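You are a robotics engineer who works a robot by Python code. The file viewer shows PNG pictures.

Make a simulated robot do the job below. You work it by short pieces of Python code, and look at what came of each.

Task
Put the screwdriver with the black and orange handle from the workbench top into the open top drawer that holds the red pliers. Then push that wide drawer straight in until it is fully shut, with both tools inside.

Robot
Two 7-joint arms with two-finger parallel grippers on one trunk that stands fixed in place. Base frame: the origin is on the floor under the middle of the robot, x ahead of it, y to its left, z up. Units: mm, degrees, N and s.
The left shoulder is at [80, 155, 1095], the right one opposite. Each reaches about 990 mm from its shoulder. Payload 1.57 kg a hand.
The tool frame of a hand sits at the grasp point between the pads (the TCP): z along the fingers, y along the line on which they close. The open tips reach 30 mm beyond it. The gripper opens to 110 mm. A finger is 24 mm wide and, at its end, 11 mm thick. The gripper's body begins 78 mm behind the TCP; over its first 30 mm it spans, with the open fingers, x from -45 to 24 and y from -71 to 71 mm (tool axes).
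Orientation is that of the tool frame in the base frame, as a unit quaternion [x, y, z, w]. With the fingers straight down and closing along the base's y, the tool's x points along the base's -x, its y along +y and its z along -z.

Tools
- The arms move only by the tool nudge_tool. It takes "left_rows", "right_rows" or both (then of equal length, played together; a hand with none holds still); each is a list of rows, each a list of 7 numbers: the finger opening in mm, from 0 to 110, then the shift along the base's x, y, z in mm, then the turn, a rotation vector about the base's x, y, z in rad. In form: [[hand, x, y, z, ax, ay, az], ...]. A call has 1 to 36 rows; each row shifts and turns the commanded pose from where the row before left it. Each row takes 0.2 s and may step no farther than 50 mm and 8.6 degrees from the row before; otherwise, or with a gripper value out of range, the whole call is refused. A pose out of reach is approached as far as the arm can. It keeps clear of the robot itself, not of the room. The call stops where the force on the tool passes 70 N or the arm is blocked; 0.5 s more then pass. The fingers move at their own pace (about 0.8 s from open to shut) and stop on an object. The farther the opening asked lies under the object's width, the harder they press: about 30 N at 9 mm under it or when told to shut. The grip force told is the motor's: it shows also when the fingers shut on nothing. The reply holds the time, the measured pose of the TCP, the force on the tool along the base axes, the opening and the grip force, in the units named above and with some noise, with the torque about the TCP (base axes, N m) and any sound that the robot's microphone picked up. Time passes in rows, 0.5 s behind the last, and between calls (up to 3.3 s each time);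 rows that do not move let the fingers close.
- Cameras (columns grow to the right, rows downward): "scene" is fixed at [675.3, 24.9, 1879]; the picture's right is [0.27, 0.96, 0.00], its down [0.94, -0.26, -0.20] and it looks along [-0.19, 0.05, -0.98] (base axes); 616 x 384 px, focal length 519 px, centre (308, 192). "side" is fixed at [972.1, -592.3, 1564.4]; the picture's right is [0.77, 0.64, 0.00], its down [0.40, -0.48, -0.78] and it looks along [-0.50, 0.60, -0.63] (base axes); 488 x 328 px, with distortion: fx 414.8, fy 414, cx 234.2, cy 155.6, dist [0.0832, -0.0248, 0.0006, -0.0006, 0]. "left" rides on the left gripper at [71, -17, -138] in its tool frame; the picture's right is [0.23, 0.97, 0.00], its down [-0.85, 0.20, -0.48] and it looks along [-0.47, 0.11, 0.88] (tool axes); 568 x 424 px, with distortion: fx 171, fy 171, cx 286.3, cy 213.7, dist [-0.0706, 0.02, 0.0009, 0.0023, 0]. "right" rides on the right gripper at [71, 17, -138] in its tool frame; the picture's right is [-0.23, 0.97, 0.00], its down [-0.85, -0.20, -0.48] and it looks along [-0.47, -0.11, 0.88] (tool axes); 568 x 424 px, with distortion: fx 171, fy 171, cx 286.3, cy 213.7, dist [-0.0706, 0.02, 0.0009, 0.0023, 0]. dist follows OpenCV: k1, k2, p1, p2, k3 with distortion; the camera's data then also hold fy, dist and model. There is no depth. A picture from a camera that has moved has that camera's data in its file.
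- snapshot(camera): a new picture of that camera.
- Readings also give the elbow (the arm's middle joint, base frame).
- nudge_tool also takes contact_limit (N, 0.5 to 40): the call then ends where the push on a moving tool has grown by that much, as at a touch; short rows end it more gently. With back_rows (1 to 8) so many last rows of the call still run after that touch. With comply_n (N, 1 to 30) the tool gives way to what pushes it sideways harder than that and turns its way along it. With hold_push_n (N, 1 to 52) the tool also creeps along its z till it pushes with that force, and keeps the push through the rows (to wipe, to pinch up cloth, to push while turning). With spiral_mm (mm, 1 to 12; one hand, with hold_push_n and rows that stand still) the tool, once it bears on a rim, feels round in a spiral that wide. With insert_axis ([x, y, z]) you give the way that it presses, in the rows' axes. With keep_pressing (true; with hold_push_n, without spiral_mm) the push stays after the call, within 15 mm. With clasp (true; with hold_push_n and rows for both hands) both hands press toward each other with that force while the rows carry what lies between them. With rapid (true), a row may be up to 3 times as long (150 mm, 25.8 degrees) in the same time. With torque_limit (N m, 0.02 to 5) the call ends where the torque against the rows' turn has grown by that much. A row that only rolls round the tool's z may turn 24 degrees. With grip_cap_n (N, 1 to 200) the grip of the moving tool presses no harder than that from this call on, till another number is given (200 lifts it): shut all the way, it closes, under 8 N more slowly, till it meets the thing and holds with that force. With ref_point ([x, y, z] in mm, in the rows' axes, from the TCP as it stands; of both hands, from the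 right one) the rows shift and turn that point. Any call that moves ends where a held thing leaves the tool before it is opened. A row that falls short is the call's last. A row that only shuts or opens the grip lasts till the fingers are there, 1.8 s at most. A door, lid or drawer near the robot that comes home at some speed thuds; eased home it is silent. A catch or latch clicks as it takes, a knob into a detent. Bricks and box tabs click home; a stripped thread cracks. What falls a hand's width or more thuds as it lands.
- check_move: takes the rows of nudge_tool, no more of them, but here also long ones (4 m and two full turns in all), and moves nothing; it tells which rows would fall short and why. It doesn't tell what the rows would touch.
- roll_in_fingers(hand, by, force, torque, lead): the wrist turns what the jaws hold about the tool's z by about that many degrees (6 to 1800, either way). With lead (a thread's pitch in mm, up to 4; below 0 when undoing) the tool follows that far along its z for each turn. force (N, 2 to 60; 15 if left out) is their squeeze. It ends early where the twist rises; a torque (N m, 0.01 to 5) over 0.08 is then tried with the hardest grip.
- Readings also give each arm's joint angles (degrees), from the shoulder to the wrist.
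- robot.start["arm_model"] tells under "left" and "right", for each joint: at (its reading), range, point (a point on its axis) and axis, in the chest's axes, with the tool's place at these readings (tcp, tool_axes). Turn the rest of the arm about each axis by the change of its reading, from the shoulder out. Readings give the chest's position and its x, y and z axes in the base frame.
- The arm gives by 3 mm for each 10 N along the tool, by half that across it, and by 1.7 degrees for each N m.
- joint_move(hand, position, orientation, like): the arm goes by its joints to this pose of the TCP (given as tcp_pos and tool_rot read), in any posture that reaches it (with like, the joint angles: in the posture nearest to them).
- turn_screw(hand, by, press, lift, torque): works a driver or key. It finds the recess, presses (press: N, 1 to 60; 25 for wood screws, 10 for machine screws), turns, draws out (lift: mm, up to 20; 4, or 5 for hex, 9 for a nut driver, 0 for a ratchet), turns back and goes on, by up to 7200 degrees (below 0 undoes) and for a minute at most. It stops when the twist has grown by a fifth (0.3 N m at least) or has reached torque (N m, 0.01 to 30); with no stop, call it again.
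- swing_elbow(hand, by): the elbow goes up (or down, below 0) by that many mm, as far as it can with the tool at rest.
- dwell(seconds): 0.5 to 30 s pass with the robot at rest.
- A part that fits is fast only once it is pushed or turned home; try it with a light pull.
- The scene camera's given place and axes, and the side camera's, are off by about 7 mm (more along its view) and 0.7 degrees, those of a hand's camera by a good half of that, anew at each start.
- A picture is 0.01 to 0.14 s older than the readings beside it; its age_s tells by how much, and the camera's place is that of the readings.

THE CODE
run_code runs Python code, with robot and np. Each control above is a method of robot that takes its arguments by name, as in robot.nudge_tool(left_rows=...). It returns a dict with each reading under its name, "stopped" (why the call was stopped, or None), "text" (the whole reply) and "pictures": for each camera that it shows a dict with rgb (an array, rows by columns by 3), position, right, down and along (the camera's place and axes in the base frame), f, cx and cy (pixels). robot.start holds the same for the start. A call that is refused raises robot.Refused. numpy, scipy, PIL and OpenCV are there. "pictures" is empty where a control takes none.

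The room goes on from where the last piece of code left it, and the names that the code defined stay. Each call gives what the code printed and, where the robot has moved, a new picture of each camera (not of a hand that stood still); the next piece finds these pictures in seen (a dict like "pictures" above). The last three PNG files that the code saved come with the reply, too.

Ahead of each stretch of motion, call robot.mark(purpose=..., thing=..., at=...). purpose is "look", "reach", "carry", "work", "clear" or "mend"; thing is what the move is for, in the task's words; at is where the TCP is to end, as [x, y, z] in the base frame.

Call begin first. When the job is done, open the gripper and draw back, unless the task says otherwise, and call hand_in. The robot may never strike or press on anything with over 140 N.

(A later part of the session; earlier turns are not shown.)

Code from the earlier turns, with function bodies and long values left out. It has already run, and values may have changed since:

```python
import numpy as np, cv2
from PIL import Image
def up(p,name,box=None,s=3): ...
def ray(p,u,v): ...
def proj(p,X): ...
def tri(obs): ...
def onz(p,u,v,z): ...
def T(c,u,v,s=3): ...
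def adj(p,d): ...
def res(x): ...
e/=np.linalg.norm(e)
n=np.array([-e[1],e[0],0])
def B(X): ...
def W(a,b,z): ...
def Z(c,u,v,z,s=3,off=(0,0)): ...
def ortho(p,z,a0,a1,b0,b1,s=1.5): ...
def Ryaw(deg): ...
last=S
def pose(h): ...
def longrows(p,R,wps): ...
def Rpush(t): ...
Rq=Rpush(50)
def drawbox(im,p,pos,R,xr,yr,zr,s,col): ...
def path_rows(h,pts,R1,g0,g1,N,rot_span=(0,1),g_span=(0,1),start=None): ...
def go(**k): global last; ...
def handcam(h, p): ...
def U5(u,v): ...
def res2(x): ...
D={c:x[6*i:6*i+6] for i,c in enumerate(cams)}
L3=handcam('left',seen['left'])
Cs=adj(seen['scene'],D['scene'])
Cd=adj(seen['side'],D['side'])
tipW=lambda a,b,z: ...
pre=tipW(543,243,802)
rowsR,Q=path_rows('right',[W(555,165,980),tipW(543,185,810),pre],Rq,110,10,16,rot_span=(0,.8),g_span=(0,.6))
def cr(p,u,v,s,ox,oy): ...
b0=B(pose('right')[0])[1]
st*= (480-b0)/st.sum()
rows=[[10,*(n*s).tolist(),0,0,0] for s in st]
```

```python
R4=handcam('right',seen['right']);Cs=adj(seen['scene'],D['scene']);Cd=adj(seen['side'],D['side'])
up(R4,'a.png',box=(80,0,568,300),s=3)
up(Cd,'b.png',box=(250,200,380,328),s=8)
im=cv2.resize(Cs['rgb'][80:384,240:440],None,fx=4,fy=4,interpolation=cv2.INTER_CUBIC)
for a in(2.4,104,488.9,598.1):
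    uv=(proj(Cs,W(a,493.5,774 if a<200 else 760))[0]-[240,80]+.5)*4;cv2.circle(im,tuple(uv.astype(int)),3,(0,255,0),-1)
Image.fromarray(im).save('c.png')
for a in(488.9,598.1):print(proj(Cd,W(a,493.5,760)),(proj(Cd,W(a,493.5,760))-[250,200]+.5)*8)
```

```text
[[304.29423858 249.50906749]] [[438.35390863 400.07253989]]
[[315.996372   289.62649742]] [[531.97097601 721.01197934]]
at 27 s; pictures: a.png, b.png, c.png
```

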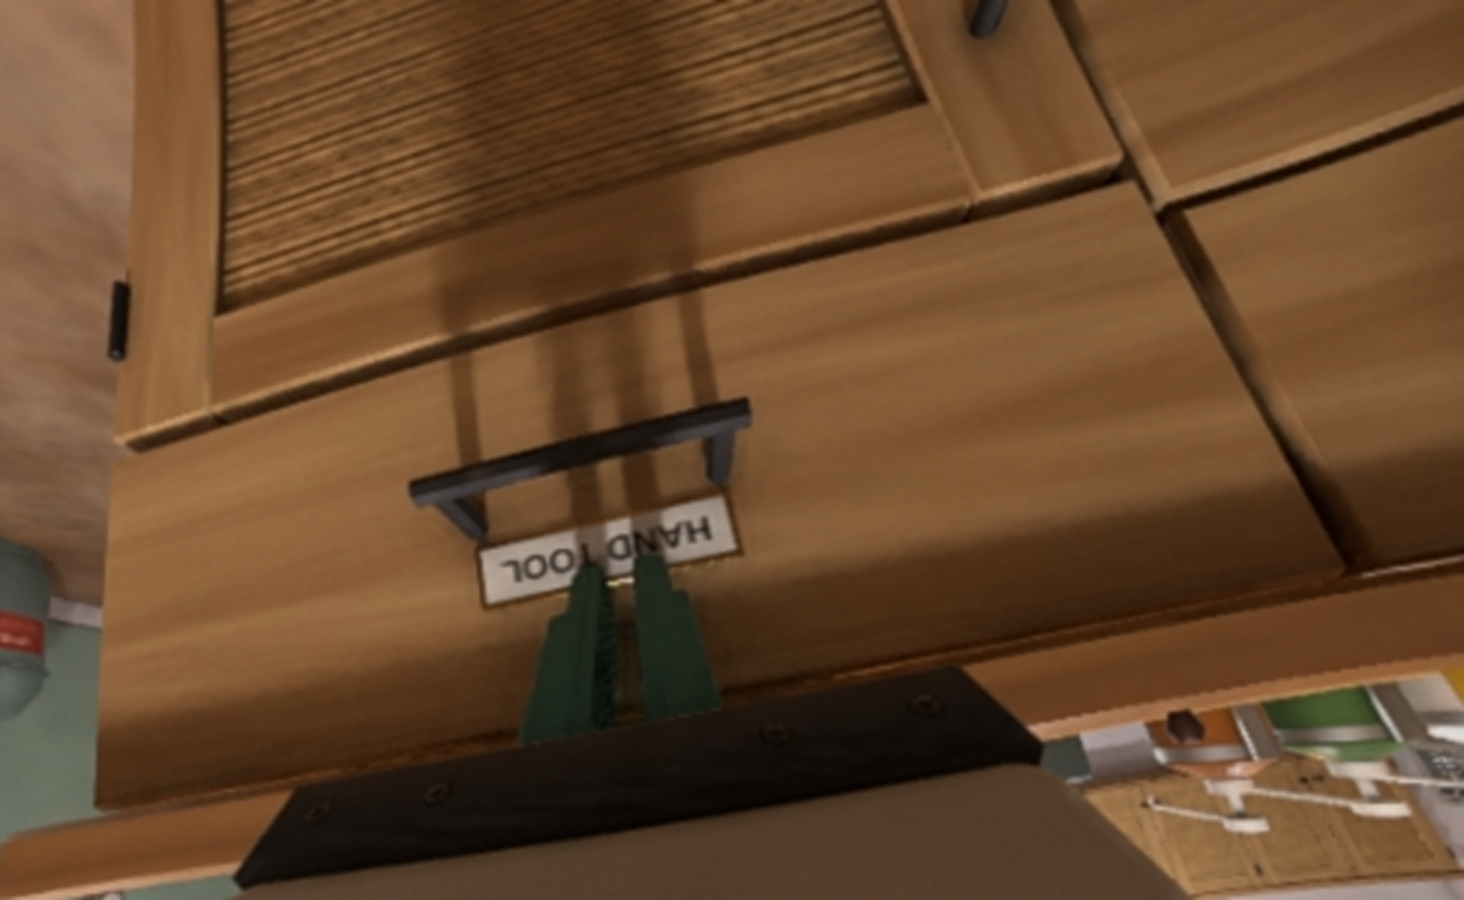

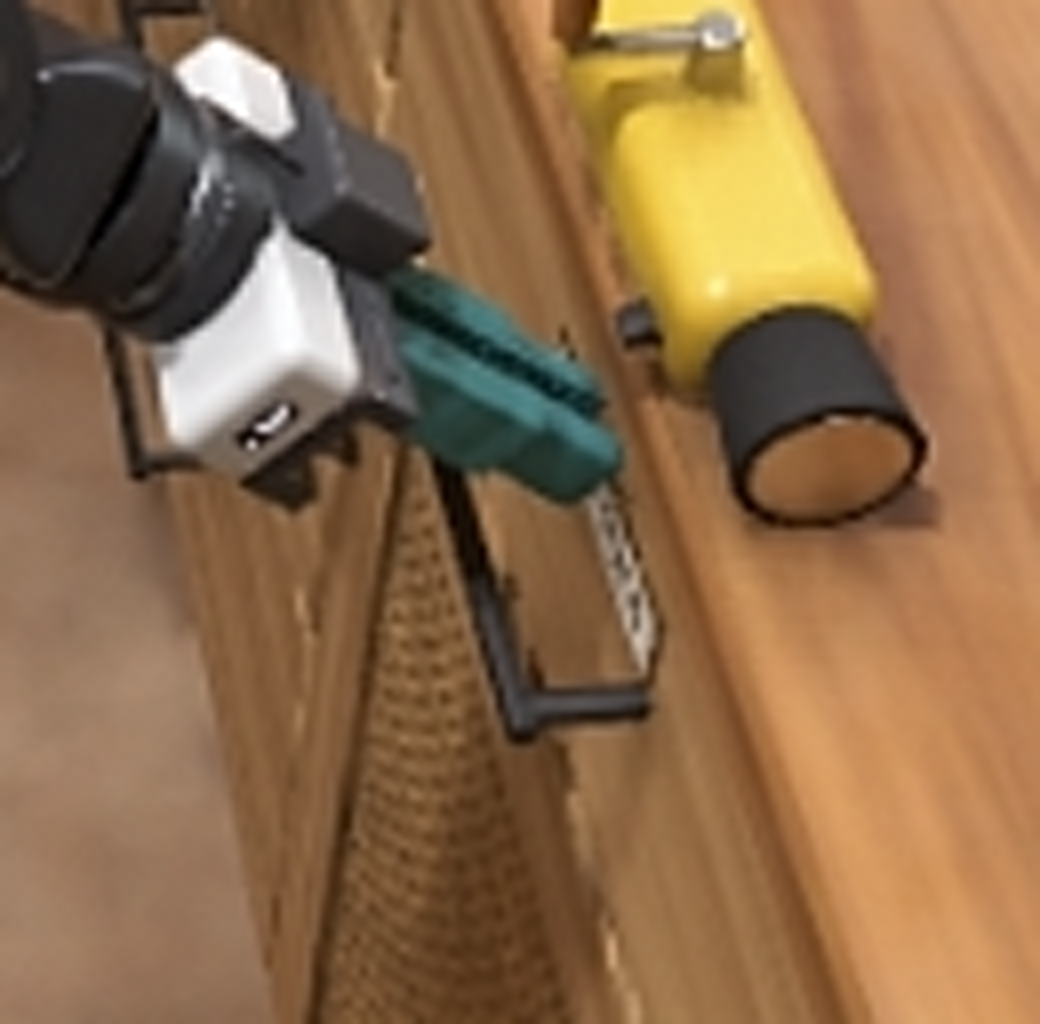

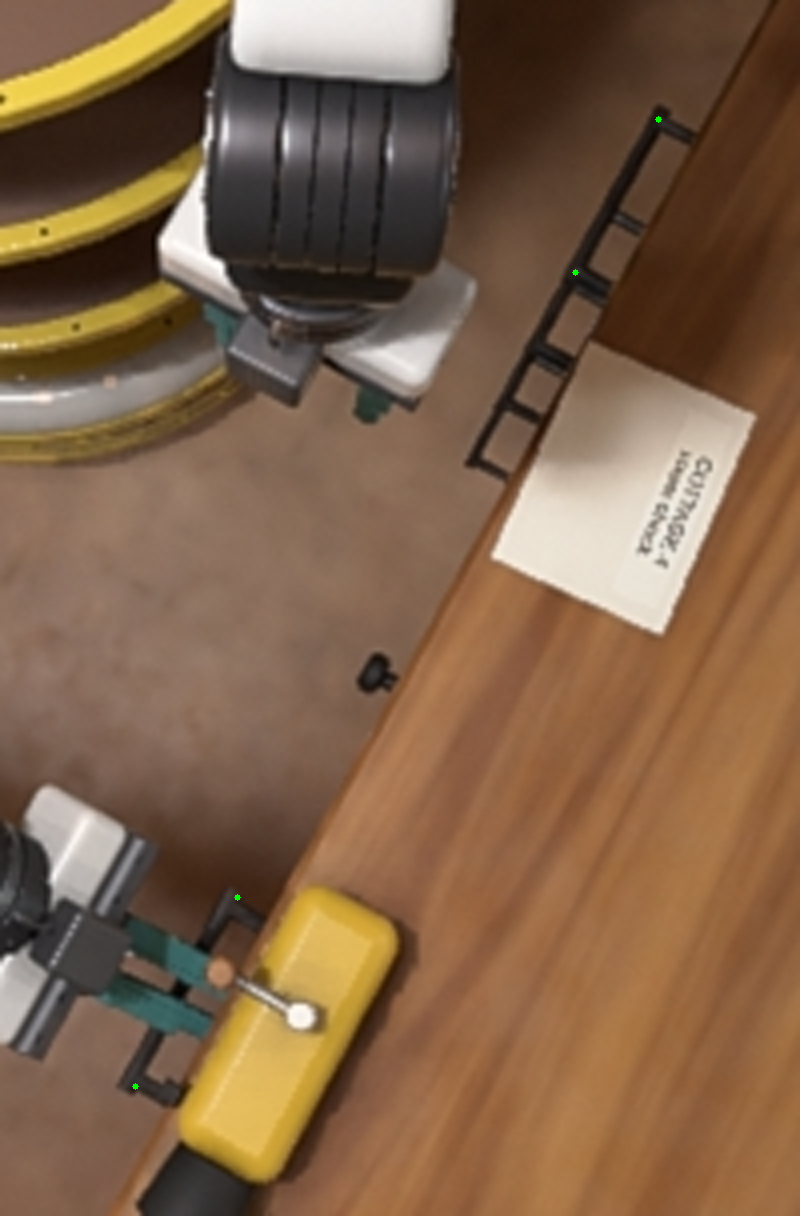

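```python
tg=W(541,370,900)
rows,Q=path_rows('right',[W(541,440,828),tg],Rq,10,80,7,g_span=(.2,1))
robot.mark(purpose='clear',thing='open top drawer',at=tg.tolist())
go(right_rows=rows)
Cs=adj(robot.snapshot(camera='scene')['pictures']['scene'],D['scene'])
def prof(a0,a1,z,b0,b1):
    A,Bb=np.meshgrid(np.arange(a0,a1,1.),np.arange(b0,b1,.25))
    uv=proj(Cs,(A[...,None]*e+Bb[...,None]*n+[0,0,z]).reshape(-1,3)).reshape(*A.shape,2).astype(np.float32)
    return Bb[:,0],cv2.remap(Cs['rgb'].astype(np.float32),uv[...,0],uv[...,1],cv2.INTER_LINEAR).mean(1)
for nm,a0,a1,z in(('neighbour bar',12,45,774),('drawer bar',555,585,760)):
    b,p=prof(a0,a1,z,478,504);g=p.sum(1);w=np.clip(g.min()+.5*(np.median(g)-g.min())-g,0,None);print(nm,(b*w).sum()/w.sum())
for a0,a1 in((-30,-10),(300,330),(400,440),(620,640)):
    b,p=prof(a0,a1,879,500,522);print('edge',a0,b[np.argmin(p[:,2])],b[np.argmin(np.diff(p[:,2]))])
Image.fromarray(ortho(Cs,767,-60,680,440,580,2)).save('a.png')
```

```text
max step 27.3 0.1
time_s: 29.6
left_tcp_pos: [480.7, 100.7, 1028.5]
left_tool_rot: [0.379, 0.925, 0.001, 0.0]
left_force: [-0.3, -0.2, -0.7]
left_ft_torque: [0.01, 0.04, 0.01]
left_grip_width: 55.6
left_finger_force: 0.0
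left_joint angles: [-8.7, 12.5, 3.4, 120.1, -12.8, 49.8, -24.1]
left_elbow: [203.4, 194.6, 1468.5]
right_tcp_pos: [643.8, -117.0, 899.0]
right_tool_rot: [-0.351, 0.834, 0.164, 0.392]
right_force: [-0.3, -0.3, 0.1]
right_ft_torque: [-0.01, 0.01, -0.03]
right_grip_width: 79.6
right_finger_force: 0.0
right_joint angles: [58.2, 59.0, 60.0, 119.5, 72.9, -8.9, -149.8]
right_elbow: [289.5, -460.3, 1234.7]
right joints allow a turn about the tool's z of: [350.0, -190.0]
chest position: [83.9, -0.6, 1094.4]
chest axes: [[1.0, -0.0001, -0.003], [0.0001, 1.0, 0.0007], [0.003, -0.0007, 1.0]]
neighbour bar 493.81894019252303
drawer bar 491.8908670341786
edge -30 517.0 514.75
edge 300 514.5 512.25
edge 400 513.0 509.75
edge 620 521.75 519.5
at 30 s; pictures: scene, right, side, a.png
```

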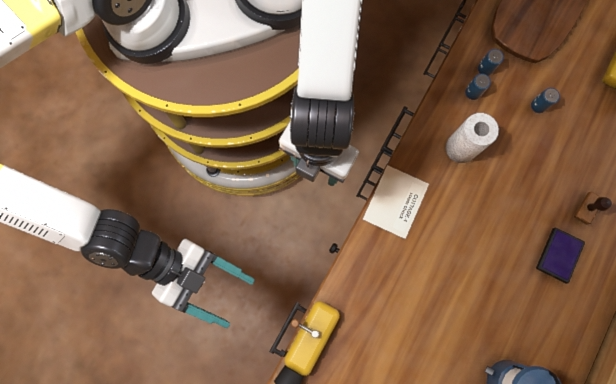

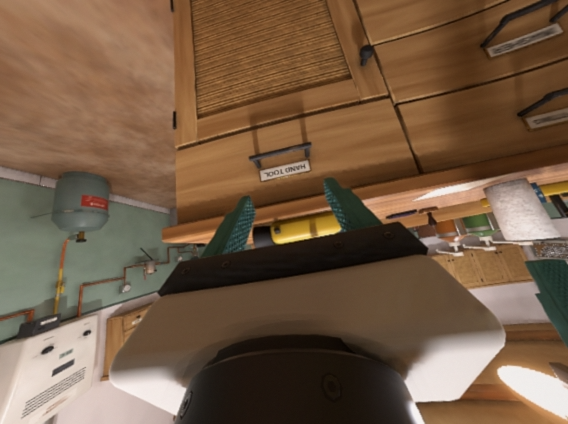

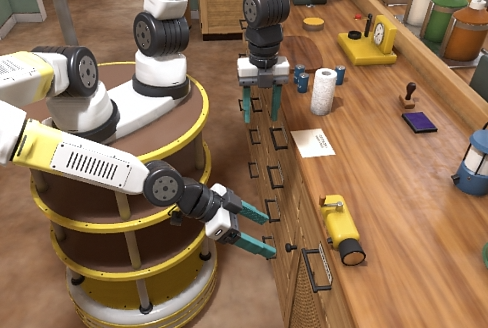

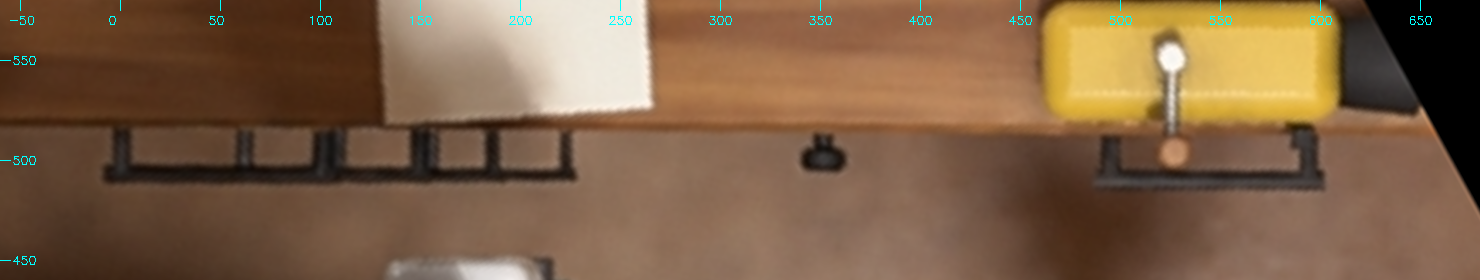

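Request:
hand_in()

```text
Handed in.
```

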